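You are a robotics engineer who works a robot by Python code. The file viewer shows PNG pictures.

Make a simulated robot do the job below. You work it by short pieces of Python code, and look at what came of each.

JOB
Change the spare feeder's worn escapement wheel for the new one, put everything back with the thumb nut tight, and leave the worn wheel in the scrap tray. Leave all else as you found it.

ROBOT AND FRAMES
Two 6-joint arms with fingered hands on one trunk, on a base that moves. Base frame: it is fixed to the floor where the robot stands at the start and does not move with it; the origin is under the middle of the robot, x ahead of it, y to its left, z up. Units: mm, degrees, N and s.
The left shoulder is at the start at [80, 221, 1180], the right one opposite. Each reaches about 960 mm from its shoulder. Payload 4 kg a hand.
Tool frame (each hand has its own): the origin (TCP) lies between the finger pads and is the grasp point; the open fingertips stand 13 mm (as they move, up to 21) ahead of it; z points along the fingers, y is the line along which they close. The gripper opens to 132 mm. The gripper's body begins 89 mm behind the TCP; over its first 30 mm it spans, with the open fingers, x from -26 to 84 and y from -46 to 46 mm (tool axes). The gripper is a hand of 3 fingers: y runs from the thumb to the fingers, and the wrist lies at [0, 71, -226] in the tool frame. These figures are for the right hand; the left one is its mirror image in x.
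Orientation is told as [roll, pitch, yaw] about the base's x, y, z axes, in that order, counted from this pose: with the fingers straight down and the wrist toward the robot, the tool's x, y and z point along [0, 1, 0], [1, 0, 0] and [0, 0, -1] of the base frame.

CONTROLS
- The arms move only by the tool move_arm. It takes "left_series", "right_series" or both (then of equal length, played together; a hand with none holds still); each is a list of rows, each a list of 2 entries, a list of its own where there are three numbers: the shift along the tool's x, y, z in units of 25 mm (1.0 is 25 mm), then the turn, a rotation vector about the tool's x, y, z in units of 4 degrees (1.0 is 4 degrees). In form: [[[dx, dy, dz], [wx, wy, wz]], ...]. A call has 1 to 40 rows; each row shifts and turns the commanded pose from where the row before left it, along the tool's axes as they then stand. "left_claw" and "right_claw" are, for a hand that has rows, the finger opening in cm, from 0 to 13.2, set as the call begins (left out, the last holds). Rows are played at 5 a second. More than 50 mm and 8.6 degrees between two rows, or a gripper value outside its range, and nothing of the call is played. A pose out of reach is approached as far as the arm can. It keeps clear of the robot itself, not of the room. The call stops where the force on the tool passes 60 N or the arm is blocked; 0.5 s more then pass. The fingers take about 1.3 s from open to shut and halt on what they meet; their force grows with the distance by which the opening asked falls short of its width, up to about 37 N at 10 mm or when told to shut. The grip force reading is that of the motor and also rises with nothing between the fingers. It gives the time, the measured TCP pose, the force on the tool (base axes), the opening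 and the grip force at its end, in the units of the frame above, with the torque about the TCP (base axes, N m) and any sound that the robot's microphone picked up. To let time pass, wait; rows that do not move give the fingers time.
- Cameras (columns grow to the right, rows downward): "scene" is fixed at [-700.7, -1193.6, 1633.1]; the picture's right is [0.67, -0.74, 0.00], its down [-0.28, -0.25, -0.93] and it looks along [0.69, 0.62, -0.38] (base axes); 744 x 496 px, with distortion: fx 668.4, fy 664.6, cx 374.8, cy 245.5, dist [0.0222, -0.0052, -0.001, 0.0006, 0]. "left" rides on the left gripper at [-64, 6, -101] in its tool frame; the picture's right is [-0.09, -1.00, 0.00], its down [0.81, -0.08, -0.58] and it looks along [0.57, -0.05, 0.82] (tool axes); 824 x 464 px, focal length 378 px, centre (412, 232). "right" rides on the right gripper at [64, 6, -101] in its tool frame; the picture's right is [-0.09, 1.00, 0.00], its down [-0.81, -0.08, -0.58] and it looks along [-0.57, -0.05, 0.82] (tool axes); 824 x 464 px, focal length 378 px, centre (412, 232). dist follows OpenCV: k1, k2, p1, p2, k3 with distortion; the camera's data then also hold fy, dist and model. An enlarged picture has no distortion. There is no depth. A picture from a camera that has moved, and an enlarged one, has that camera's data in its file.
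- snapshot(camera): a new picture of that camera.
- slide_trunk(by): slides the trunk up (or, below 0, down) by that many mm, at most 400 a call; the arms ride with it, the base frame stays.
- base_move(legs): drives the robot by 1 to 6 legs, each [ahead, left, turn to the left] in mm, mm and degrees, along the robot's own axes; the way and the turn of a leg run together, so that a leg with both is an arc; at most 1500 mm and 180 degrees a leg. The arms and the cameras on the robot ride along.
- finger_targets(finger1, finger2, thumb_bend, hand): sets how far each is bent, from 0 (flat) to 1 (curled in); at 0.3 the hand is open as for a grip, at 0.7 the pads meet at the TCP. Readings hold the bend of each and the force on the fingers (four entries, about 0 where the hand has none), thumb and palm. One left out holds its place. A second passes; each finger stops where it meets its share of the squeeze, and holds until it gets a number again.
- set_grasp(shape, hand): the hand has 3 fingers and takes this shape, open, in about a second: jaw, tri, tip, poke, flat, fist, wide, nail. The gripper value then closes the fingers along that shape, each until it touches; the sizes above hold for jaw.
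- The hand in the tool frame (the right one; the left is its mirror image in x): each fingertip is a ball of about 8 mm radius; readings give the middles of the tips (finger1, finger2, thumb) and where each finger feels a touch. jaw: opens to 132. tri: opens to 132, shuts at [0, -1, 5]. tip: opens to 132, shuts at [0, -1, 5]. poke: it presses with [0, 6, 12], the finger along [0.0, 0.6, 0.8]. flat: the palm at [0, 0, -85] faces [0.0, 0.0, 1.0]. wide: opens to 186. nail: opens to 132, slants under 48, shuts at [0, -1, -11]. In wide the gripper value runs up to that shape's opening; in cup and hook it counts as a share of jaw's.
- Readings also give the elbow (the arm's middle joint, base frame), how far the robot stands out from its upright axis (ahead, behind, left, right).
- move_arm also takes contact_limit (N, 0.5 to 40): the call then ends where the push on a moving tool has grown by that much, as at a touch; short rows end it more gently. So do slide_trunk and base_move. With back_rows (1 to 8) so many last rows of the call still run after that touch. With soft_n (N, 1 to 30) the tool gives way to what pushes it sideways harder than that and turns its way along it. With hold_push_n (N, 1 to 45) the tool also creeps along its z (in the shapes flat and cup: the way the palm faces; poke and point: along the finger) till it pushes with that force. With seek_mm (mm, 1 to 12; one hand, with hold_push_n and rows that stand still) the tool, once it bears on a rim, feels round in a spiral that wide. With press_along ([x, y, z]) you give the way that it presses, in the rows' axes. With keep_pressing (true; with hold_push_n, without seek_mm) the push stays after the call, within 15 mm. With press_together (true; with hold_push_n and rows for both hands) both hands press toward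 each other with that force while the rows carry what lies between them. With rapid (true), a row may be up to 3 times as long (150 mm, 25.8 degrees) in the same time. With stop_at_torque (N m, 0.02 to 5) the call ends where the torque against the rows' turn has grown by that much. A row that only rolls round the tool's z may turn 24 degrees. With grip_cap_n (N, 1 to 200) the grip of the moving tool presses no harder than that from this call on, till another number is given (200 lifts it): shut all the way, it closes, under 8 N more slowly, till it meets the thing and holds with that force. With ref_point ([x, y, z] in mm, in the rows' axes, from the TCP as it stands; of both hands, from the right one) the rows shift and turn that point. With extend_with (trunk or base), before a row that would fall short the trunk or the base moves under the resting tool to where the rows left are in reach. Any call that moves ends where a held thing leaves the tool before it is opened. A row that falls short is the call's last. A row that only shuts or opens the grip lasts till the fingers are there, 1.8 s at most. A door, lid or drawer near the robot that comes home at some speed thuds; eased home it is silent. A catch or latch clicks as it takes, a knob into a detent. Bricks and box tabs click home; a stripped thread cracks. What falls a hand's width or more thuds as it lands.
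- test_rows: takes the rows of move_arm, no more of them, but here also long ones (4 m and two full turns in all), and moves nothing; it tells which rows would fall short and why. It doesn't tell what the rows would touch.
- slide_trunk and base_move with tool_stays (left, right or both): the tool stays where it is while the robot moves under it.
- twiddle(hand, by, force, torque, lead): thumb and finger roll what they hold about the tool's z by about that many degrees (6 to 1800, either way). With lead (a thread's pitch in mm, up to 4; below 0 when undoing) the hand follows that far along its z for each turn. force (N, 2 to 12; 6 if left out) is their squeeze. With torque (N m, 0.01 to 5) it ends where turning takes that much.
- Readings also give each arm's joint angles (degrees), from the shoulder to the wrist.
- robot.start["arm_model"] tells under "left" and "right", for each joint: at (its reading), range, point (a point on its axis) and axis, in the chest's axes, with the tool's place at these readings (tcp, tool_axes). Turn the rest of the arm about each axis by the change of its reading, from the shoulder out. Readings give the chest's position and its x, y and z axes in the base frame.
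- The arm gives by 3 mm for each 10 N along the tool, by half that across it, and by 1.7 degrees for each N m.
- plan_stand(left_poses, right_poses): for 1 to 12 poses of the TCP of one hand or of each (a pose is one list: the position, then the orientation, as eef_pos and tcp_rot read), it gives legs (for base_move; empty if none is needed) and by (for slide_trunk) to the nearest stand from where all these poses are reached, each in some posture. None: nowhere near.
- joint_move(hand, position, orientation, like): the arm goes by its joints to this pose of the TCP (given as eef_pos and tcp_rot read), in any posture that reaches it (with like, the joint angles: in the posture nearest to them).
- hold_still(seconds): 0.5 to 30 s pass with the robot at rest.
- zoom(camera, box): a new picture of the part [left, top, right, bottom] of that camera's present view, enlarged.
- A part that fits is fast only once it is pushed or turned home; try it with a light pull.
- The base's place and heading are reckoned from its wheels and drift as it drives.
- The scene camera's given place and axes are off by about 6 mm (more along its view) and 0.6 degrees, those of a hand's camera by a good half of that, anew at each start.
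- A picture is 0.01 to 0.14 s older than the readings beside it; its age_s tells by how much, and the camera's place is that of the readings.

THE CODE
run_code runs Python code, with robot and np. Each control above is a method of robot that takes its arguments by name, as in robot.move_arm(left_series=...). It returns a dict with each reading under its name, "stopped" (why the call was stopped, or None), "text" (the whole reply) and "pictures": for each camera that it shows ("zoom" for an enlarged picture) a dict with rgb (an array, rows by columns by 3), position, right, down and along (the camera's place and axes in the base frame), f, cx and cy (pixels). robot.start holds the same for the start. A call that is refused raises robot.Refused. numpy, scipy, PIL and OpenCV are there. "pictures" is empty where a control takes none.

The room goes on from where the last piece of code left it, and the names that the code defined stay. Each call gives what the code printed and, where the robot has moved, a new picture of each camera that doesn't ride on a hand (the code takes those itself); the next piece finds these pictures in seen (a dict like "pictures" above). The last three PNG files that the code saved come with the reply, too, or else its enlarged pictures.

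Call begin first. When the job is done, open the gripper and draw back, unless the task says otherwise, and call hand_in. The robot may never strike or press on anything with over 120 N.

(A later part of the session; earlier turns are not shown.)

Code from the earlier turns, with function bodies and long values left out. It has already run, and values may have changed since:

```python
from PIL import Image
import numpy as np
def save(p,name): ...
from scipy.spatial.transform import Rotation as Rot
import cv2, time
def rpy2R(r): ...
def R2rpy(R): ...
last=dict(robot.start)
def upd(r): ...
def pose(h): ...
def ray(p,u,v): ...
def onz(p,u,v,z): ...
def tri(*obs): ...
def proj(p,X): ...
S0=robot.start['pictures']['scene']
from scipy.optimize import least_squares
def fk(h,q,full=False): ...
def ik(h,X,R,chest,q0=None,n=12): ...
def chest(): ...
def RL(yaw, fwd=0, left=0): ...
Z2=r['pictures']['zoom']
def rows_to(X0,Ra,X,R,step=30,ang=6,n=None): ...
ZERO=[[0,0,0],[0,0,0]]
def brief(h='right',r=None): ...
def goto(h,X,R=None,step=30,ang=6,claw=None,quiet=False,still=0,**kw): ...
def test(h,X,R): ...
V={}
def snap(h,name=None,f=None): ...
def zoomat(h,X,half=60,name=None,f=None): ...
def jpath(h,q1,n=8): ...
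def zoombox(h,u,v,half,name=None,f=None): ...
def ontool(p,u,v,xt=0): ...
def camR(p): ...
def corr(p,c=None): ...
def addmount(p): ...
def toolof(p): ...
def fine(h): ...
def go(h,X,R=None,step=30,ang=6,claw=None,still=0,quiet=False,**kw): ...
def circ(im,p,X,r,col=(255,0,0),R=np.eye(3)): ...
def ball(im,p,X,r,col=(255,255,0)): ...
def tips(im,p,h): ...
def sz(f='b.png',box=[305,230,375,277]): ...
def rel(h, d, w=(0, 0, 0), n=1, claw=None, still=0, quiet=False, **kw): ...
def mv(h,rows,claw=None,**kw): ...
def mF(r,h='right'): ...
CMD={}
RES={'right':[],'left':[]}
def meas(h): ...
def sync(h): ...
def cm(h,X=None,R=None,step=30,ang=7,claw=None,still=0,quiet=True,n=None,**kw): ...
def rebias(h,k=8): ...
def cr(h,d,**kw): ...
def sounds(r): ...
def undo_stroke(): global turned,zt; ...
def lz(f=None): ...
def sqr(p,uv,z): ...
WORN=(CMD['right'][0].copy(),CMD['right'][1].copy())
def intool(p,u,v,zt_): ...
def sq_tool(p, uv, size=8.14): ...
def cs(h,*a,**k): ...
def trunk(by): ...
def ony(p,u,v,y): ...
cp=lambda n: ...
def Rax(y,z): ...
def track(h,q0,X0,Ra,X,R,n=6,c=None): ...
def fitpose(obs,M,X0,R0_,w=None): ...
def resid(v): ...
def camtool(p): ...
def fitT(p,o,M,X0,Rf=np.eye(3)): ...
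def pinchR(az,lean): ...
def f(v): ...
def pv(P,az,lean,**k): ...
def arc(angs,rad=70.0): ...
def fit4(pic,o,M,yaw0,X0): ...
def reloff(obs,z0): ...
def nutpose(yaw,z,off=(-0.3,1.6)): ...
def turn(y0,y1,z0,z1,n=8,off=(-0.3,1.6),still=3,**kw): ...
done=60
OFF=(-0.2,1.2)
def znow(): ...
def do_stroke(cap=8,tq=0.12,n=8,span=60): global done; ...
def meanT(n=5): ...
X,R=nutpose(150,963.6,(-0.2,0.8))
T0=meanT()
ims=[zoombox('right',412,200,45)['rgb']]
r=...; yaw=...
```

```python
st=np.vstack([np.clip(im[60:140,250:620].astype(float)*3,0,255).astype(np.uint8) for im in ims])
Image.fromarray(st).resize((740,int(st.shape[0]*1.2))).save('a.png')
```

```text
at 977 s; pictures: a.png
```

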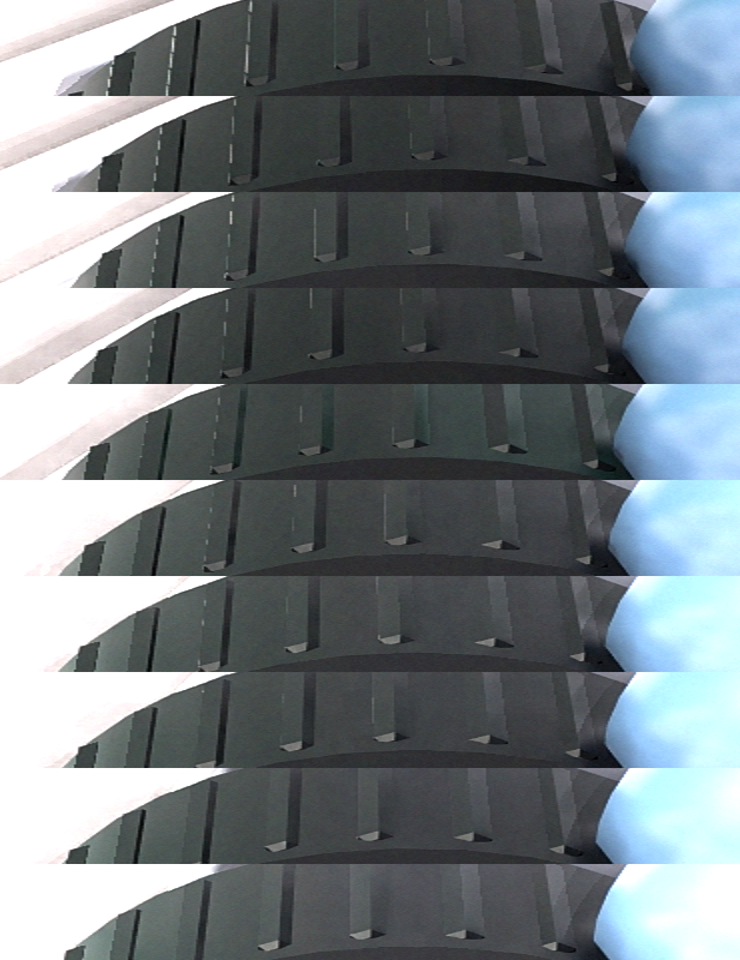

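```python
mv('right',[ZERO]*2,claw=3.0);sync('right')
cs('right',CMD['right'][0]+[0,0,40],step=8,still=2)
def cmpnut():
    a=Z2['rgb'].astype(np.float32).mean(2);outs=[]
    for rep in range(3):
        b=robot.zoom(camera='scene',box=[305,235,375,285])['pictures']['zoom']['rgb'];bb=b.astype(np.float32).mean(2)
        o=[]
        for (y0,y1,x0,x1) in ((188,215,385,435),(262,285,420,462),(300,345,370,440),(205,232,135,175)):
            def f(v):
                M=np.float32([[1,0,v[0]],[0,1,v[1]]]);w=cv2.warpAffine(cv2.GaussianBlur(bb,(0,0),1.2),M,bb.shape[::-1],flags=cv2.INTER_CUBIC|cv2.WARP_INVERSE_MAP)
                A=cv2.GaussianBlur(a,(0,0),1.2)[y0:y1,x0:x1];B=w[y0:y1,x0:x1]
                return ((A-A.mean())/A.std()-(B-B.mean())/B.std()).ravel()
            s=least_squares(f,[0.3,0.3],diff_step=0.3);o.append(s.x)
        outs.append(o)
    print(np.mean(outs,0));return b
b=cmpnut()
Image.fromarray(np.hstack([Z2['rgb'][130:380,120:500],b[130:380,120:500]])).resize((1520,500),Image.LANCZOS).save('a.png')
```

```text
[[-0.04  0.19]
 [-0.37  0.52]
 [-0.08 -0.05]
 [-0.92 -0.73]]
at 980 s; pictures: scene, a.png
```

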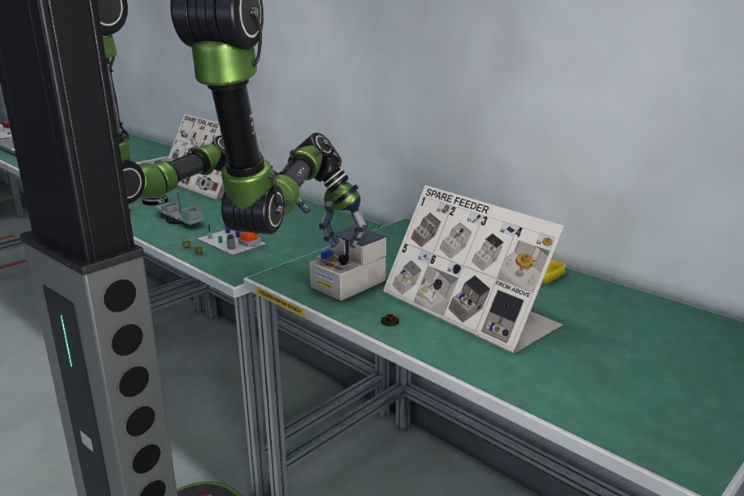

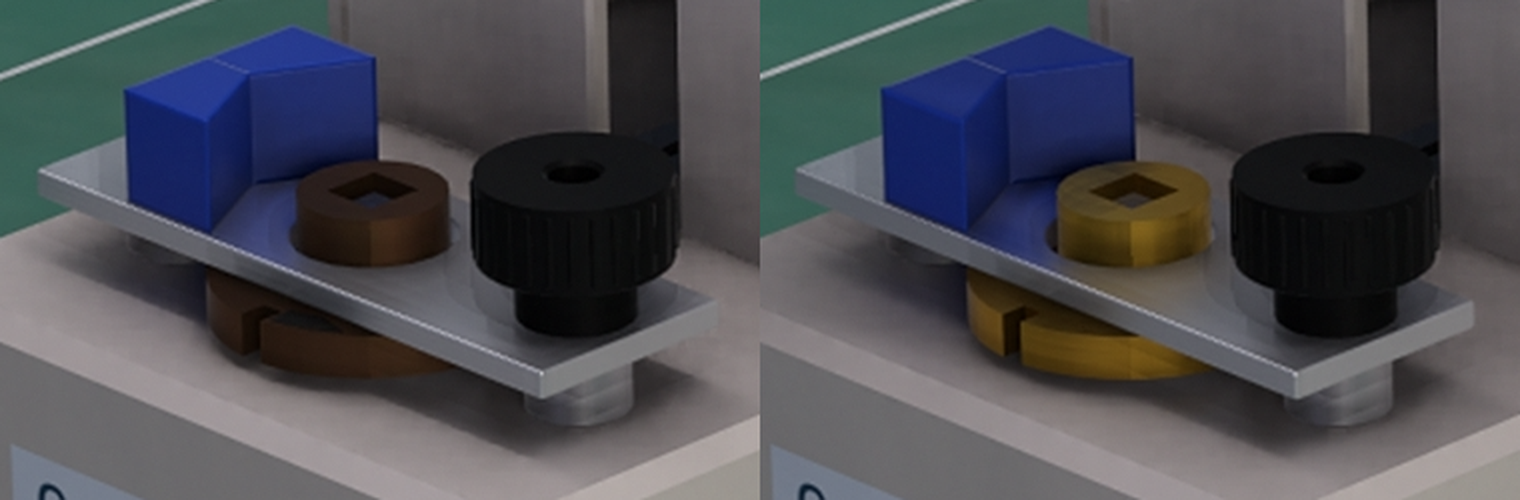

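```python
cs('right',[410,-200,1080],RL(135),step=20)
cs('left',[380,200,1150],RL(150,8,0),step=20)
print('column',tri((cp('ld2'),298,303),(cp('ld3'),229,265)),tri((cp('ld2'),355,366),(cp('ld3'),277,327)),'estop',tri((cp('ld2'),353,261),(cp('ld3'),293,228)))
for zt_ in (875,880,885):
    print(zt_,[onz(cp('l2t'),*uv,zt_).round() for uv in ((200,354),(455,398),(637,197),(365,131))],[onz(cp('l1t'),*uv,zt_).round() for uv in ((230,347),(447,364),(601,198),(368,165))])
print('card TL',tri((cp('l1'),301,416),(cp('l2'),243,369),(cp('p3'),120,238)))
print('card top in scene',onz(S0,425,185,1117),onz(S0,565,225,1117))
print('back edge',onz(cp('l1'),645,84,850),onz(cp('l1'),425,322,850),onz(cp('l1'),322,440,850))
print(last['stands out'],last['robot x, y, heading'])
```

```text
column (array([-54.17, 155.17, 344.47]), [1.93, 1.93]) (array([-113.38, -112.24,  261.92]), [3.22, 3.22]) estop (array([ 98.47, 140.76, 261.63]), [0.62, 0.62])
875 [array([ 831., -470.,  875.]), array([ 927., -476.,  875.]), array([ 936., -354.,  875.]), array([ 840., -347.,  875.])] [array([ 834., -478.,  875.]), array([ 929., -482.,  875.]), array([ 938., -358.,  875.]), array([ 840., -352.,  875.])]
880 [array([ 829., -463.,  880.]), array([ 923., -468.,  880.]), array([ 932., -348.,  880.]), array([ 837., -341.,  880.])] [array([ 830., -469.,  880.]), array([ 924., -474.,  880.]), array([ 933., -351.,  880.]), array([ 836., -345.,  880.])]
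885 [array([ 826., -456.,  885.]), array([ 919., -461.,  885.]), array([ 928., -342.,  885.]), array([ 834., -336.,  885.])] [array([ 827., -461.,  885.]), array([ 919., -465.,  885.]), array([ 928., -344.,  885.]), array([ 833., -338.,  885.])]
card TL (array([ 660.41, -186.11, 1113.4 ]), [1.53, 1.53, 0.11])
card top in scene [ 634.94 -170.96 1117.  ] [ 602.87 -584.29 1117.  ]
back edge [1002.69  150.48  850.  ] [ 968.41 -402.13  850.  ] [  947.16 -1065.15   850.  ]
[522.0, 290.0, 296.0, 306.0] [-59.9, 1.6, -0.2]
at 984 s; pictures: scene
```

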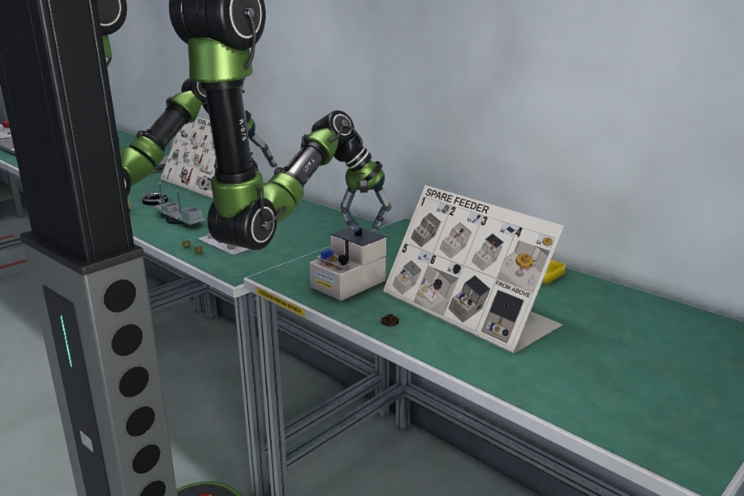

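```python
CT=[np.array([660,-186,1115.]),np.array([628,-600,1115.])]
def clear(q,c):
    x,R,p=fk('right',q,True);x=x+c;p=[a+c for a in p];out=[]
    E_=np.linspace(CT[0],CT[1],60)
    for a,b in ((p[1],p[3]),(p[3],p[4]),(p[4],p[5]),(p[5],p[6]),(p[6],x-100*R[:,2]),(x+R@[64,6,-101],x+R@[64,6,-130])):
        S=np.linspace(a,b,30);out.append(round(float(np.linalg.norm(S[:,None]-E_[None],axis=2).min())))
    return out,p[3].round(),p[5].round()
for xb in (180,200,220,240):
  for yaw in (125,140):
    c=np.array([xb+6,-225,1585.])
    s=ik('right',np.array([880,-405,874.]),RL(yaw),c,q0=[-10,40,0,20,-60,-30,-90],n=1)
    print(xb,yaw,[(q.round(0).tolist(),clear(q,c)) for q in s])
```

```text
180 125 []
180 140 []
200 125 []
200 140 []
220 125 []
220 140 [([-9.0, 37.0, 0.0, 22.0, -48.0, -41.0, -98.0], ([212, 105, 81, 179, 226, 224], array([ 556., -404., 1308.]), array([ 826., -360., 1100.])))]
240 125 [([-11.0, 34.0, 0.0, 27.0, -47.0, -53.0, -87.0], ([200, 97, 82, 192, 230, 214], array([ 563., -400., 1298.]), array([ 839., -347., 1100.])))]
240 140 [([-10.0, 29.0, 0.0, 37.0, -43.0, -46.0, -105.0], ([193, 84, 61, 179, 226, 224], array([ 534., -410., 1274.]), array([ 826., -360., 1100.])))]
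at 984 s; pictures: none, as the robot has not moved
```

```python
for xb in (255,265,275,290):
    c=np.array([xb+6,-190,1585.]);print(xb)
    for z in (1200,1050,950,900,874):
        s=ik('right',np.array([888,-405,z*1.]),RL(100),c,q0=[-10,40,0,30,-50,-70,-70],n=1)
        print('  ',z,[(q.round(0).tolist(),clear(q,c)) for q in s])
sz('a.png',[170,280,560,496]);
```

```text
255
   1200 [([-8.0, 31.0, 0.0, 89.0, -44.0, -112.0, -112.0], ([188, 183, 195, 350, 306, 259], array([ 565., -379., 1285.]), array([ 876., -335., 1426.])))]
   1050 [([-8.0, 26.0, 0.0, 72.0, -40.0, -95.0, -97.0], ([185, 128, 128, 261, 247, 184], array([ 535., -383., 1265.]), array([ 876., -335., 1276.])))]
   950 [([-8.0, 28.0, 0.0, 51.0, -41.0, -81.0, -85.0], ([185, 102, 101, 234, 238, 184], array([ 549., -381., 1274.]), array([ 876., -335., 1176.])))]
   900 [([-8.0, 35.0, 0.0, 31.0, -43.0, -71.0, -76.0], ([194, 106, 103, 227, 242, 200], array([ 581., -377., 1299.]), array([ 876., -335., 1126.])))]
   874 []
265
   1200 [([-8.0, 30.0, 0.0, 91.0, -44.0, -112.0, -113.0], ([182, 178, 192, 350, 306, 259], array([ 567., -380., 1280.]), array([ 876., -335., 1426.])))]
   1050 [([-8.0, 24.0, 0.0, 75.0, -40.0, -96.0, -97.0], ([180, 124, 124, 261, 247, 184], array([ 535., -384., 1259.]), array([ 876., -335., 1276.])))]
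   950 [([-8.0, 26.0, 0.0, 55.0, -40.0, -82.0, -86.0], ([180, 97, 96, 234, 238, 184], array([ 547., -383., 1266.]), array([ 876., -335., 1176.])))]
   900 [([-8.0, 31.0, 0.0, 38.0, -42.0, -73.0, -77.0], ([184, 96, 93, 227, 242, 200], array([ 574., -379., 1284.]), array([ 876., -335., 1126.])))]
   874 [([-8.0, 40.0, 0.0, 16.0, -46.0, -64.0, -68.0], ([209, 121, 116, 227, 248, 212], array([ 616., -373., 1322.]), array([ 876., -335., 1100.])))]
275
   1200 [([-8.0, 29.0, 0.0, 94.0, -44.0, -113.0, -113.0], ([176, 173, 189, 350, 306, 259], array([ 570., -380., 1274.]), array([ 876., -335., 1426.])))]
   1050 [([-8.0, 22.0, 0.0, 77.0, -40.0, -97.0, -98.0], ([176, 120, 120, 261, 247, 184], array([ 536., -385., 1254.]), array([ 876., -335., 1276.])))]
   950 [([-8.0, 24.0, 0.0, 58.0, -40.0, -83.0, -86.0], ([175, 92, 91, 234, 238, 184], array([ 545., -384., 1259.]), array([ 876., -335., 1176.])))]
   900 [([-8.0, 28.0, 0.0, 43.0, -42.0, -74.0, -79.0], ([176, 88, 86, 227, 242, 200], array([ 568., -380., 1273.]), array([ 876., -335., 1126.])))]
   874 [([-8.0, 33.0, 0.0, 29.0, -44.0, -68.0, -72.0], ([185, 97, 94, 227, 248, 212], array([ 594., -377., 1293.]), array([ 876., -335., 1100.])))]
290
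   1200 [([-9.0, 27.0, 0.0, 97.0, -45.0, -114.0, -114.0], ([168, 165, 185, 350, 306, 259], array([ 574., -381., 1267.]), array([ 876., -335., 1426.])))]
   1050 [([-9.0, 20.0, 0.0, 81.0, -40.0, -98.0, -98.0], ([170, 115, 115, 261, 247, 184], array([ 537., -387., 1246.]), array([ 876., -335., 1276.])))]
   950 [([-9.0, 21.0, 0.0, 63.0, -40.0, -84.0, -87.0], ([168, 85, 85, 234, 238, 184], array([ 543., -386., 1250.]), array([ 876., -335., 1176.])))]
   900 [([-9.0, 25.0, 0.0, 49.0, -41.0, -76.0, -80.0], ([167, 78, 77, 227, 242, 200], array([ 563., -383., 1260.]), array([ 876., -335., 1126.])))]
   874 [([-9.0, 28.0, 0.0, 38.0, -43.0, -71.0, -75.0], ([170, 81, 79, 227, 248, 212], array([ 581., -380., 1272.]), array([ 876., -335., 1100.])))]
at 984 s; pictures: a.png
```

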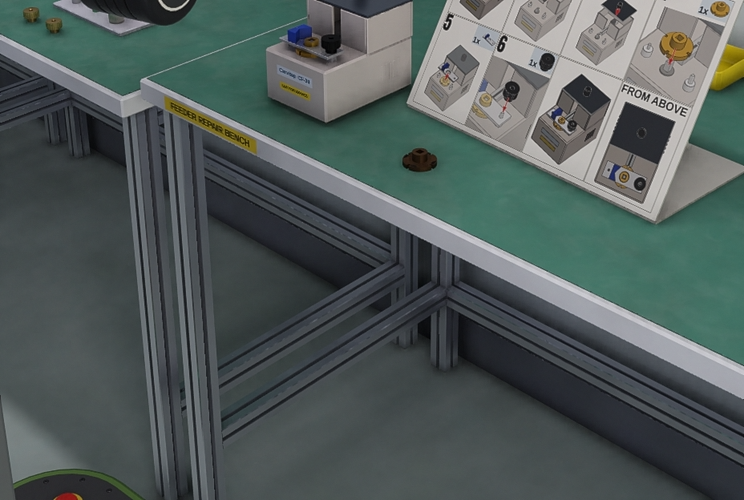

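```python
for X,y in (([420,-200,1180],150),([440,-200,1180],165)):
    print(ik('right',np.array(X,float),RL(y),chest()+[0,0,14],q0=last['right_joint angles'],n=1))
print(np.array(RES['right'][-3:]))
cs('right',WORN[0]+[0,0,100],WORN[1],step=20,claw=2.8)
cs('right',WORN[0]+[0,0,25],WORN[1],step=10,still=2,contact_limit=3,quiet=False)
zoombox('right',412,190,80,'wq1','a.png');
```

```text
[array([  -9.76,    2.73,    0.  ,  127.59,  -24.45,  -96.93, -150.62])]
[array([  -6.66,    4.17,    0.  ,  125.84,  -13.73,  -92.1 , -163.59])]
[[-0.63  0.85  0.29 -0.01 -0.03 -0.07]
 [-1.24 -0.49 -0.41  0.1  -0.08 -0.09]]
t 990.2 right pos [399.4, -287.2, 894.2] rot [-0.2, -0.1, 132.5] F [0.0, -0.5, 0.1] T [-0.01, 0.0, 0.0] open 27.5 grip 0.1 q [2.2, -7.0, 0.0, 90.8, -32.5, -57.6, -123.5] stopped None
    ["right joints allow a turn about the tool's z of: [100.0, -30.0]"]
    res [-0.38  0.24 -1.18  0.26 -0.07  0.13] meanF [0.4, 0.66, -0.24] ff [0.0, 0.1, 0.1, 0.0, 0.0, 0.0]
at 990 s; pictures: scene, a.png
```

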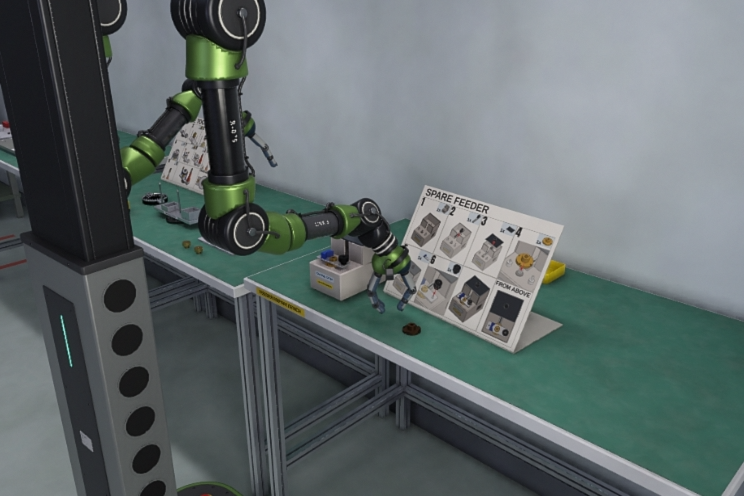

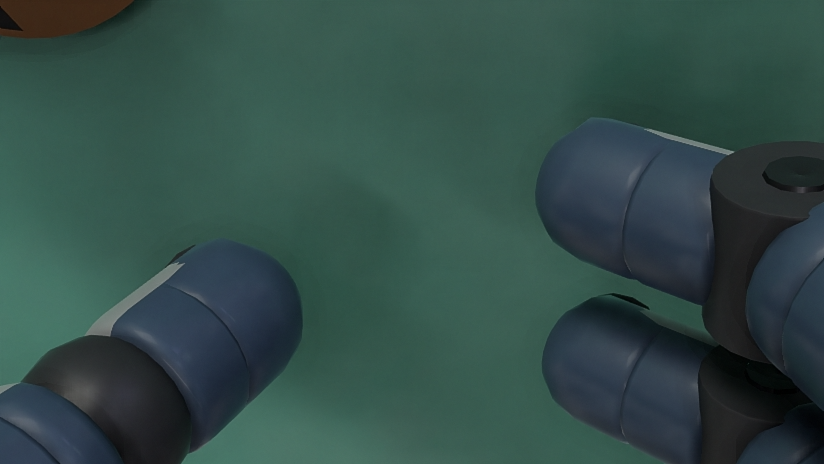

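```python
cs('right',[400,-340,960],step=15,still=2)
p=snap('right','wq2','a.png')
sz('b.png',[295,215,455,345]);print(onz(S0,411,327,860)-onz(S0,390,318,860))
```

```text
[ -0.59 -65.47   0.  ]
at 992 s; pictures: scene, a.png, b.png
```

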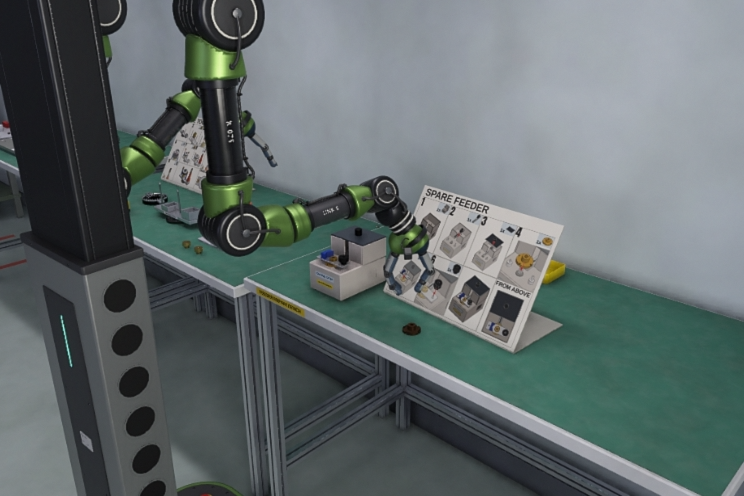

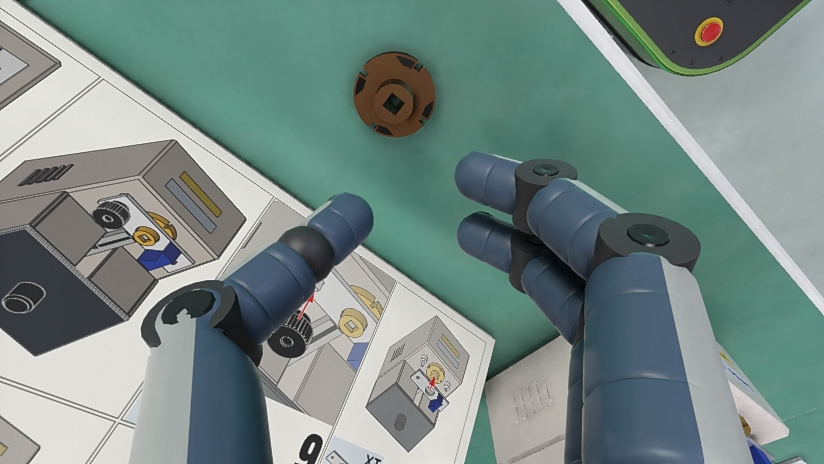

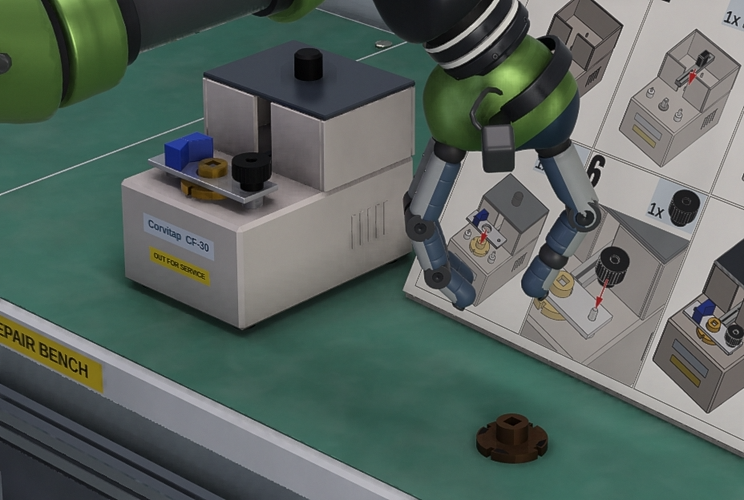

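```python
Xc,Rc=CMD['right'];h_=intool(V['wq2'],393.5,103.5,Xc[2]-866.5);print(h_)
X=Xc+Rc@(h_-np.array([-0.5,1.5,0]));print(X)
cs('right',[X[0],X[1],890],step=10,still=2,claw=2.4,contact_limit=3)
zoombox('right',412,190,80,'wq3','a.png');
```

```text
[ 11.52 -10.16  93.5 ]
[ 399.05 -356.85  866.52]
at 995 s; pictures: scene, a.png
```

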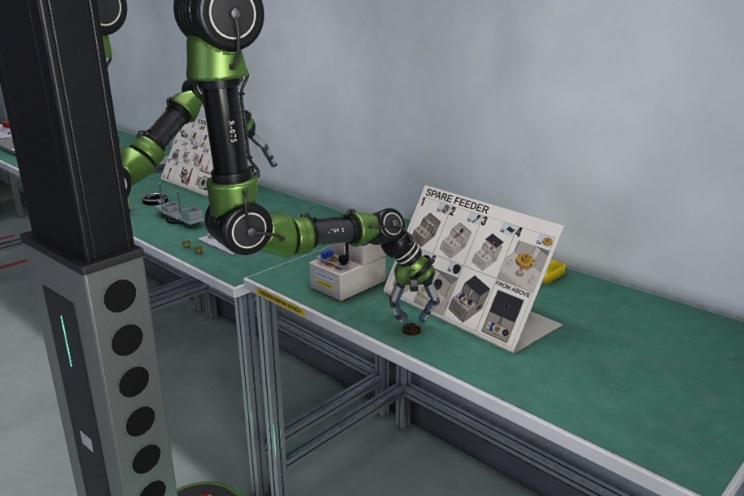

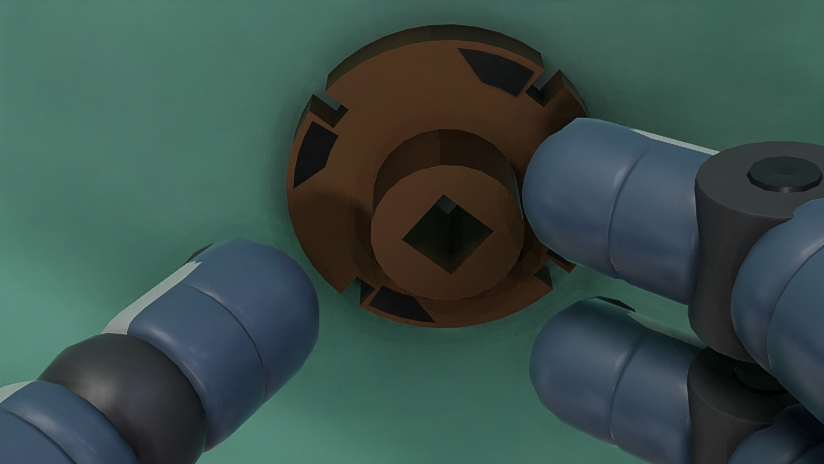

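```python
Xc,Rc=CMD['right'];ref=intool(V['w4'],441,245,3.5);h_=intool(V['wq3'],448,234,3.5+890-870.5);d=h_-ref;d[2]=0;print(d)
X=Xc+Rc@d
cs('right',[X[0],X[1],877],step=4,contact_limit=3,still=1)
r=cm('right',[X[0],X[1],867],step=0.7,contact_limit=2,still=2,quiet=False)
zoombox('right',412,210,80,'wq4','a.png')
cr('right',[0,0,0.3],still=1)
r=mv('right',[ZERO]*10,claw=0,grip_cap_n=11);print(r.get('right_touch'),r['right_fingertips'],r['right_finger forces'],mF(r))
cs('right',CMD['right'][0]+[0,0,15],step=4,still=6,quiet=False)
zoombox('right',412,210,80,'wq5','b.png');
```

```text
[-1.84  1.16  0.  ]
t 999.1 right pos [399.1, -354.2, 870.9] rot [-0.2, -0.2, 132.4] F [-0.1, -0.5, 2.4] T [0.01, 0.06, -0.01] open 24.6 grip 0.0 q [13.6, -4.6, 0.0, 84.4, -28.2, -48.4, -133.2] stopped stopped in row 10 (right hand): the force on the tool changed by as much as was asked; the commanded pose now lies on the row's line, as far along as the tool got
    ["right joints allow a turn about the tool's z of: [320.0, -20.0]", "stopped in row 10 (right hand): the force on the tool changed by as much as was asked; the commanded pose now lies on the row's line, as far along as the tool got"]
[[7.5, 9.9, 4.7], [-7.1, 8.9, 4.1], [0.4, -6.8, 3.8]] [[11.8, 14.0, 5.2], [-12.1, 13.4, 4.3], [0.4, -14.2, 4.1]] [6.7, 3.9, 0.0, 0.0, 10.1, 0.0] [-0.15 -0.08  0.13]
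t 1004.9 right pos [399.3, -354.1, 885.7] rot [-0.3, -0.1, 132.5] F [-0.4, 0.0, -1.3] T [-0.03, 0.0, 0.0] open 11.9 grip 11.0 q [13.7, -5.2, 0.0, 87.7, -27.2, -50.7, -134.8] stopped None
    ["right joints allow a turn about the tool's z of: [120.0, -20.0]"]
    res [ 0.86 -0.01  0.26 -0.01 -0.08 -0.  ] meanF [-0.14, 0.21, -1.04] ff [6.8, 3.9, 0.0, 0.0, 10.5, 0.0]
at 1005 s; pictures: scene, a.png, b.png
```

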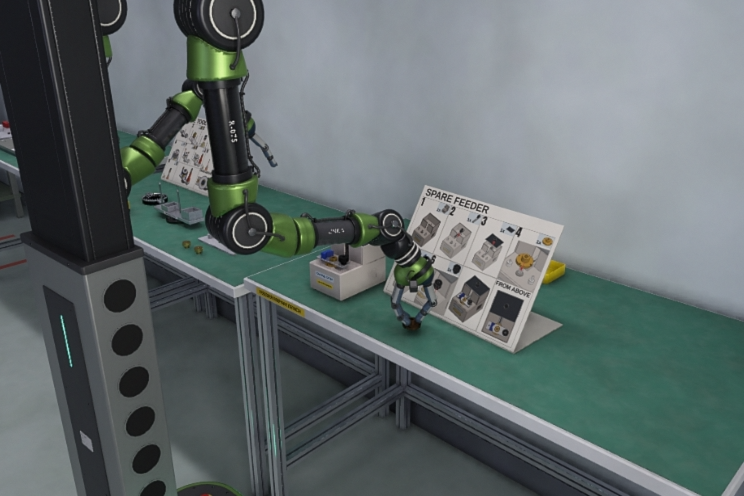

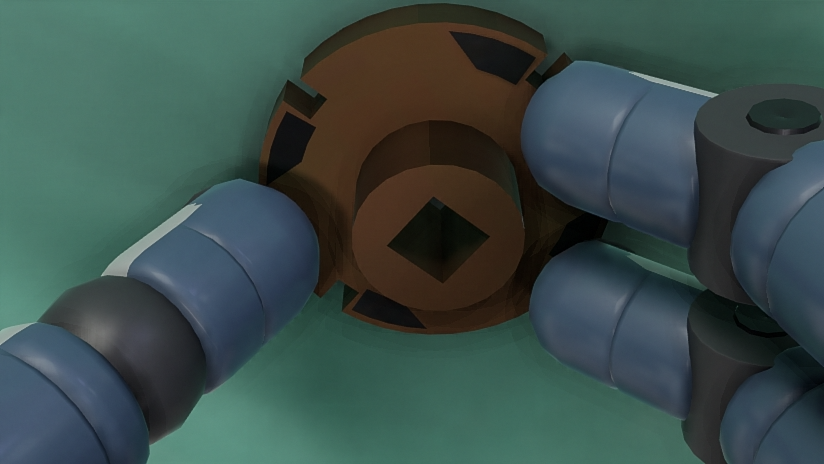

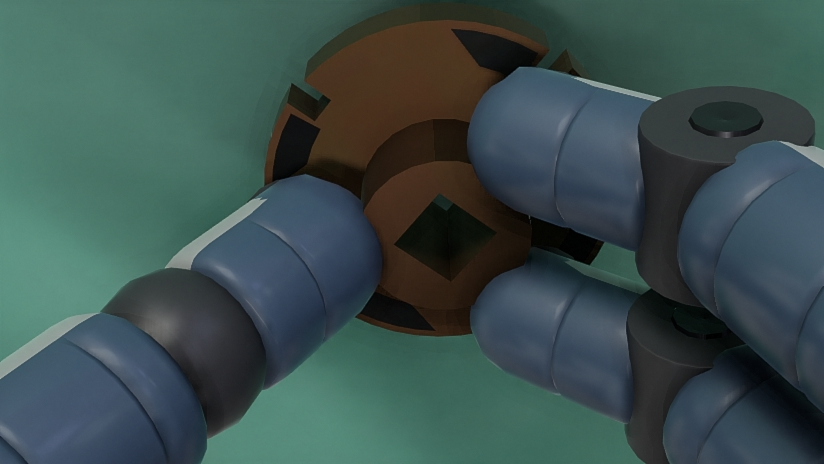

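```python
r=upd(robot.hold_still(seconds=15));print(r['stopped'],r.get('right_touch'),r['right_finger forces'],r['right_opening'])
z=zoombox('right',412,210,80,'wq6')
Image.fromarray(np.hstack([V['wq5']['rgb'][:400,230:650],z['rgb'][:400,230:650]])).save('a.png')
```

```text
None [[7.5, 9.0, 4.9], [-6.7, 8.1, 3.9], [0.3, -8.3, 4.9]] [7.0, 3.3, 0.0, 0.1, 9.4, 0.0] 11.4
at 1020 s; pictures: scene, a.png
```

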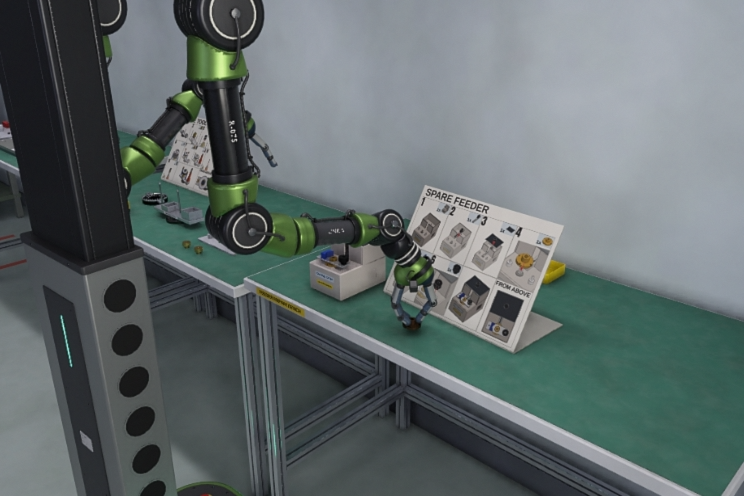

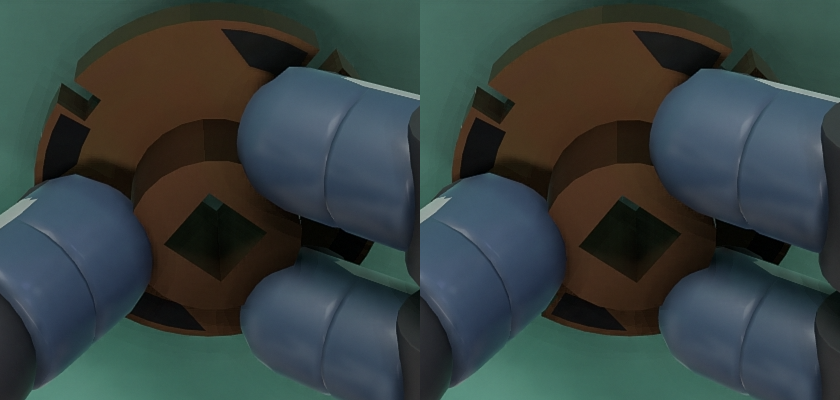

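```python
r=cm('right',CMD['right'][0]+[0,0,-18],step=0.8,contact_limit=2.2,quiet=False)
mv('right',[ZERO]*4,claw=1.9)
Xc,Rc=CMD['right'];Rn=RL(132.4)@Rot.from_euler('x',-2.2,degrees=True).as_matrix()
print('thumb,finger heights',(Rn@[0,-14,3.7])[2],(Rn@[0,14,5])[2])
cs('right',Xc+[0,0,2],Rn,still=1)
r=cm('right',Xc+[0,0,-4],Rn,step=0.5,contact_limit=3,still=2,quiet=False)
r=upd(robot.hold_still(seconds=0.5));print(mF(r),r['right_finger forces'],r.get('right_touch'))
zoombox('right',412,210,80,'wq7','a.png');sz('b.png',[395,315,430,339]);
```

```text
t 1024.9 right pos [401.0, -355.0, 872.9] rot [-0.2, -0.1, 132.5] F [0.6, 0.9, -0.1] T [0.01, -0.01, 0.01] open 11.6 grip 11.2 q [13.7, -4.6, 0.0, 84.5, -28.2, -48.3, -133.3] stopped stopped in row 23 (right hand): the force on the tool changed by as much as was asked; the commanded pose now lies on the row's line, as far along as the tool got
    ["right joints allow a turn about the tool's z of: [320.0, -20.0]", "stopped in row 23 (right hand): the force on the tool changed by as much as was asked; the commanded pose now lies on the row's line, as far along as the tool got"]
thumb,finger heights -4.234702117944579 -4.458885254827828
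t 1029.7 right pos [398.3, -354.5, 871.1] rot [0.3, -2.0, 132.4] F [-0.1, 0.5, 1.1] T [-0.02, 0.03, 0.0] open 19.4 grip 0.1 q [14.1, -3.5, 0.0, 83.8, -26.2, -50.3, -135.4] stopped stopped in row 8 (right hand): the force on the tool changed by as much as was asked; the commanded pose now lies on the row's line, as far along as the tool got
    ["right joints allow a turn about the tool's z of: [320.0, -20.0]", "stopped in row 8 (right hand): the force on the tool changed by as much as was asked; the commanded pose now lies on the row's line, as far along as the tool got"]
[-0.27  0.05  1.35] [0.0, 0.0, 0.0, 0.1, 2.0, 0.0] [None, None, [0.6, -20.0, 13.6]]
at 1030 s; pictures: scene, a.png, b.png
```

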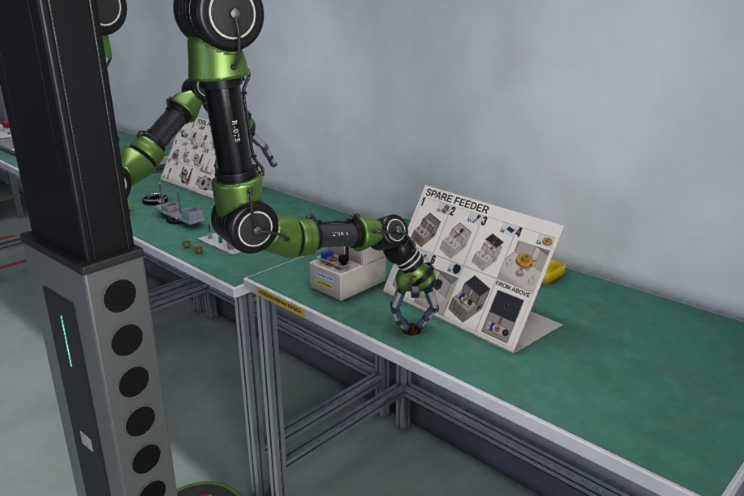

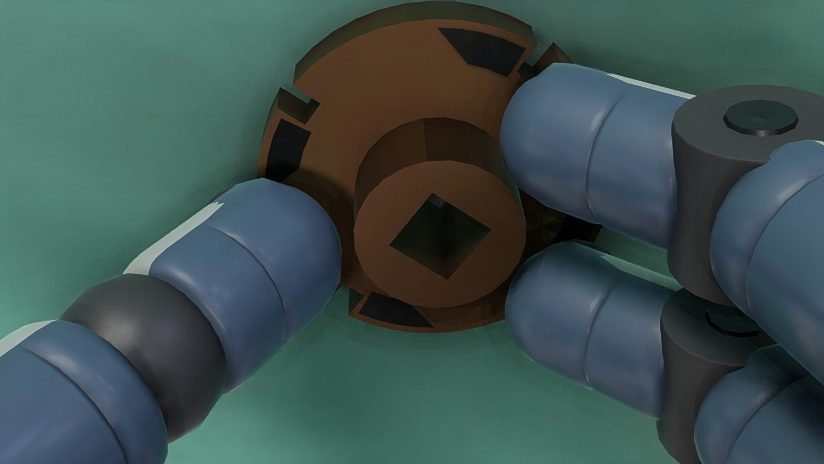

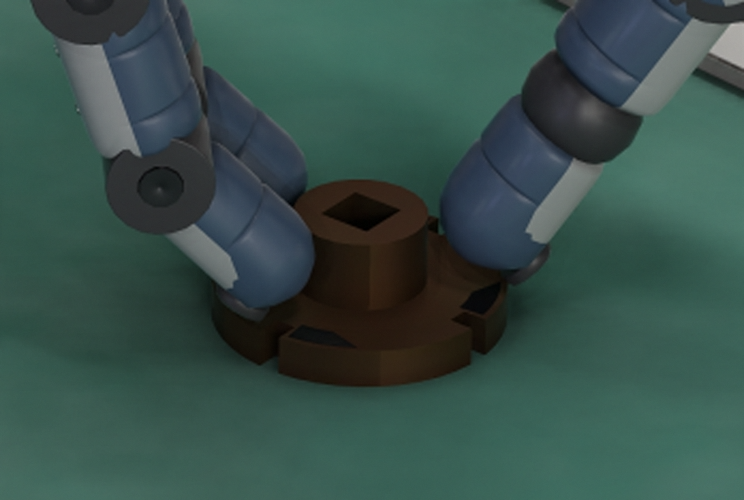

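```python
Xc,Rc=CMD['right']
r=cm('right',Xc+Rc@[0.7,0,1.8],n=3,still=3);print(mF(r),r['right_finger forces'])
r=mv('right',[ZERO]*10,claw=0,grip_cap_n=11);print(r.get('right_touch'),r['right_fingertips'],r['right_finger forces'],mF(r))
cs('right',CMD['right'][0]+[0,0,12],step=3,still=4,quiet=False)
z0_=zoombox('right',412,210,80,'wq8');print(last['right_touch'],last['right_fingertips'])
r=upd(robot.hold_still(seconds=12));print(r['stopped'],r.get('right_touch'),r['right_finger forces'],r['right_opening'])
z=zoombox('right',412,210,80,'wq9')
Image.fromarray(np.hstack([z0_['rgb'][:400,230:650],z['rgb'][:400,230:650]])).save('a.png');sz('b.png',[395,312,430,336]);
```

```text
[0.07 0.39 4.47] [0.0, 0.0, 0.0, 0.0, 5.9, 0.0]
[[8.1, 9.5, 4.8], [-6.8, 8.0, 4.5], [-0.1, -9.5, 5.8]] [[11.8, 13.5, 5.2], [-11.7, 14.0, 3.6], [0.3, -13.6, 3.5]] [5.4, 4.5, 0.1, 0.0, 12.4, 0.1] [ 0.48 -0.05  3.5 ]
t 1035.6 right pos [399.8, -355.4, 881.7] rot [0.2, -2.2, 132.4] F [0.1, -0.5, -0.8] T [0.01, 0.03, -0.02] open 13.8 grip 11.1 q [14.3, -3.9, 0.0, 86.0, -25.5, -51.8, -136.5] stopped None
    ["right joints allow a turn about the tool's z of: [130.0, -20.0]"]
    res [ 0.83 -0.24  0.54  0.13  0.06  0.03] meanF [0.22, 0.17, -0.58] ff [5.3, 4.3, 0.1, 0.1, 10.2, 0.0]
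[[7.9, 9.7, 5.2], [-7.1, 9.0, 4.1], [-0.6, -7.1, 3.8]] [[11.8, 13.5, 5.2], [-11.7, 14.0, 3.6], [0.3, -13.6, 3.5]]
None [[8.6, 10.5, 4.7], [-6.7, 8.8, 3.5], [0.7, -8.6, 4.3]] [4.9, 4.0, 0.0, 0.1, 9.5, 0.0] 13.4
at 1048 s; pictures: scene, a.png, b.png
```

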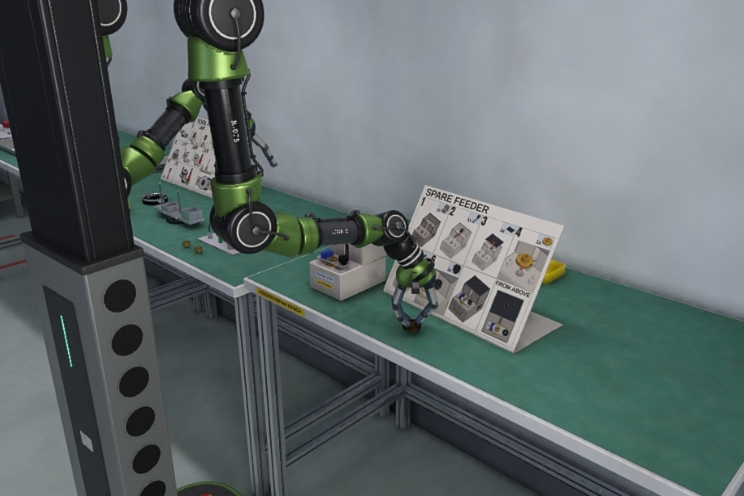

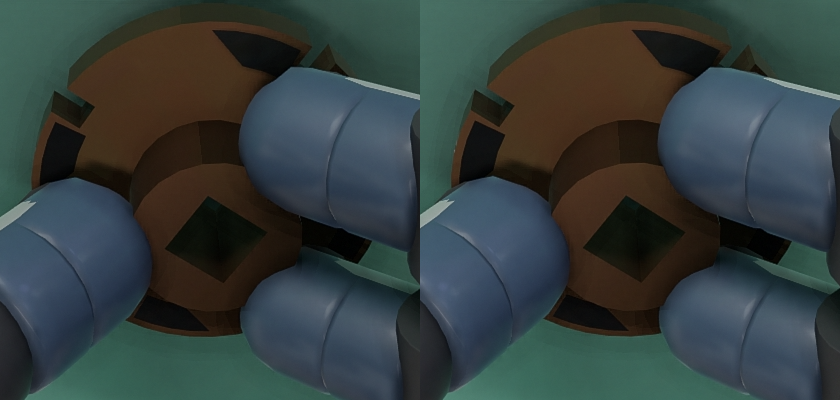

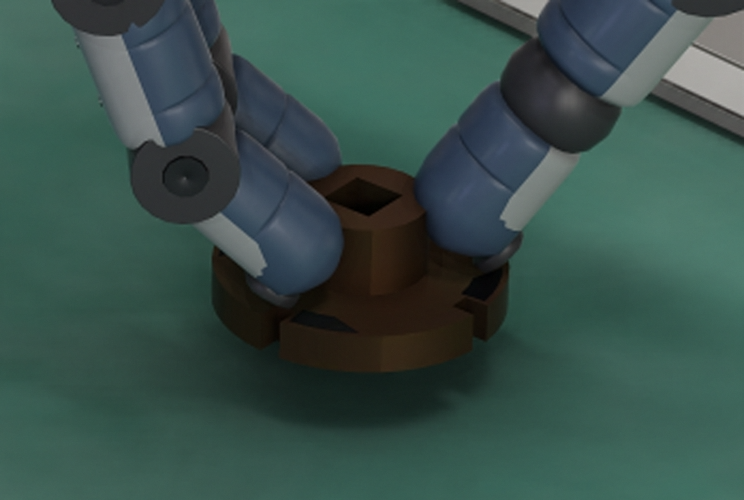

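```python
cs('right',[400,-320,1000],step=20)
cs('right',[430,-200,1175],RL(150),step=20)
trunk(13)
r=upd(robot.base_move(legs=[[0,-232,0]]));print(r['stopped'],r['robot x, y, heading'],sounds(r))
if not r['stopped']:
    x,y,hd=r['robot x, y, heading']
    r=upd(robot.base_move(legs=[[265-x,0,0]]));print(r['stopped'],r['robot x, y, heading'],sounds(r))
sync('right');sync('left');brief('right');print(last['chest position'],r['right_finger forces'])
snap('right','tr0','a.png');
```

```text
chest [-55.0, -1.3, 1584.2] None
None [-59.5, -225.8, -0.4] []
None [256.9, -231.5, -0.6] []
t 1057.7 right pos [748.3, -431.2, 1187.2] rot [-0.1, -0.3, 149.5] F [0.3, 0.2, 0.0] T [0.01, 0.0, 0.0] open 13.3 grip 11.3 q [-9.5, 4.9, 0.0, 127.4, -24.3, -98.5, -151.2] stopped None
[265.4, -230.6, 1585.2] [5.1, 4.4, 0.1, 0.0, 8.9, 0.0]
at 1058 s; pictures: scene, a.png
```

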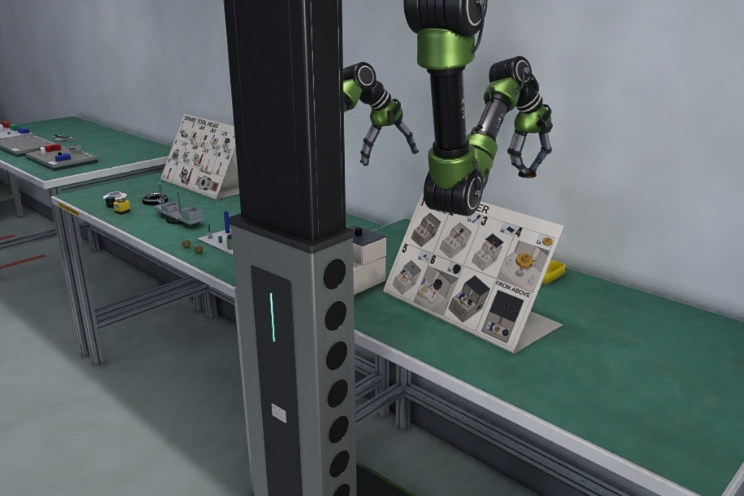

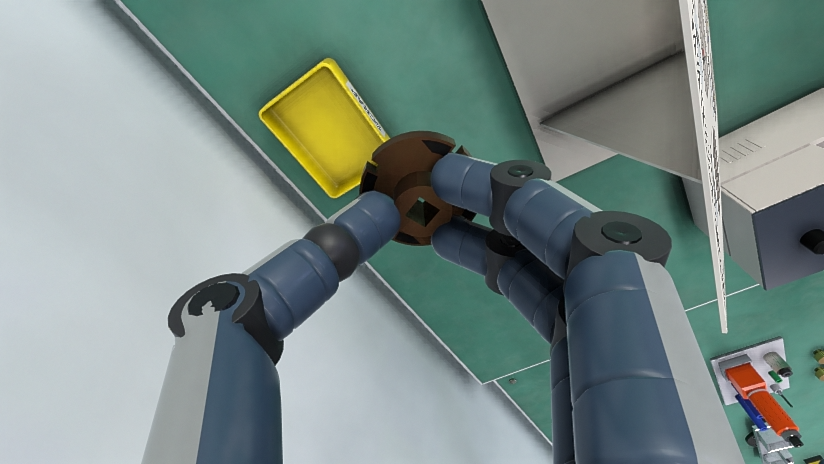

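```python
p=cp('tr0')
A_,B_,C_=[onz(p,*uv,880) for uv in ((258,114),(329,57),(335,199))];print(A_,B_,C_,'centre',(B_+C_)/2)
c1,c2=onz(p,724,333,1115),onz(p,692,0,1115);print('card top',c1,c2)
print('wall',onz(p,112,3,850),onz(p,482,383,850))
TC=(B_+C_)/2
CT=[c1,c1+(c2-c1)/np.linalg.norm(c2-c1)*420]
q=np.array(last['right_joint angles'])
for X,y in (([800,-410,1185],135),([TC[0],TC[1],1150],120),([TC[0],TC[1],1050],105),([TC[0],TC[1],950],103),([TC[0],TC[1],900],103),([TC[0],TC[1],874],103),([TC[0],TC[1],874],110)):
    s=ik('right',np.array(X,float),RL(y),chest(),q0=q,n=1)
    if s: q=s[0]
    print(np.round(X),y,[(q.round(0).tolist(),clear(q,chest())) for q in s])
```

```text
[ 920.32 -478.51  880.  ] [ 818.69 -475.07  880.  ] [ 925.58 -350.57  880.  ] centre [ 872.14 -412.82  880.  ]
card top [ 655.49 -188.21 1115.  ] [ 625.57 -413.12 1115.  ]
wall [ 966.74 -637.44  850.  ] [993.82 143.66 850.  ]
[ 800 -410 1185] 135 [([-13.0, 13.0, 0.0, 115.0, -34.0, -102.0, -137.0], ([195, 162, 162, 286, 242, 214], array([ 464., -424., 1230.]), array([ 750., -360., 1411.])))]
[ 872. -413. 1150.] 120 [([-11.0, 23.0, 0.0, 94.0, -38.0, -99.0, -121.0], ([174, 153, 156, 308, 279, 234], array([ 521., -416., 1255.]), array([ 837., -352., 1376.])))]
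[ 872. -413. 1050.] 105 [([-12.0, 22.0, 0.0, 78.0, -40.0, -96.0, -99.0], ([175, 120, 120, 258, 247, 186], array([ 518., -415., 1253.]), array([ 854., -345., 1276.])))]
[ 872. -413.  950.] 103 [([-12.0, 25.0, 0.0, 57.0, -40.0, -83.0, -86.0], ([174, 93, 92, 228, 235, 186], array([ 530., -413., 1260.]), array([ 856., -344., 1176.])))]
[ 872. -413.  900.] 103 [([-12.0, 29.0, 0.0, 42.0, -42.0, -74.0, -78.0], ([176, 89, 87, 220, 239, 201], array([ 553., -408., 1276.]), array([ 856., -344., 1126.])))]
[ 872. -413.  874.] 103 [([-12.0, 34.0, 0.0, 27.0, -44.0, -68.0, -71.0], ([187, 100, 97, 220, 245, 213], array([ 580., -402., 1297.]), array([ 856., -344., 1100.])))]
[ 872. -413.  874.] 110 [([-12.0, 31.0, 0.0, 34.0, -44.0, -65.0, -79.0], ([179, 87, 83, 212, 242, 216], array([ 563., -406., 1282.]), array([ 848., -346., 1100.])))]
at 1058 s; pictures: none, as the robot has not moved
```

```python
cs('right',[800,-412,1185],RL(135),step=20)
cs('right',[877,-410,1150],RL(120),step=20)
cs('right',[877,-410,1050],RL(104),step=15)
cs('right',[877,-410,960],RL(101),step=12,still=1,quiet=False)
print(last['right_elbow'],last['chest position'],last['right_finger forces'])
snap('right','tr1','a.png');sz('b.png',[400,90,620,300]);
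```

```text
t 1065.6 right pos [875.5, -410.3, 962.0] rot [0.0, -0.2, 101.3] F [-0.5, 0.4, -0.9] T [0.03, 0.01, 0.02] open 12.4 grip 10.9 q [-12.3, 26.1, 0.0, 57.6, -40.0, -85.4, -85.3] stopped None
    ["right joints allow a turn about the tool's z of: [70.0, -70.0]"]
    res [-1.58 -0.29  1.64  0.17 -0.04  0.22] meanF None ff [6.1, 4.6, 0.1, 0.0, 9.8, 0.1]
[529.7, -413.0, 1266.3] [259.5, -229.8, 1584.2] [6.1, 4.6, 0.1, 0.0, 9.8, 0.1]
at 1066 s; pictures: scene, a.png, b.png
```

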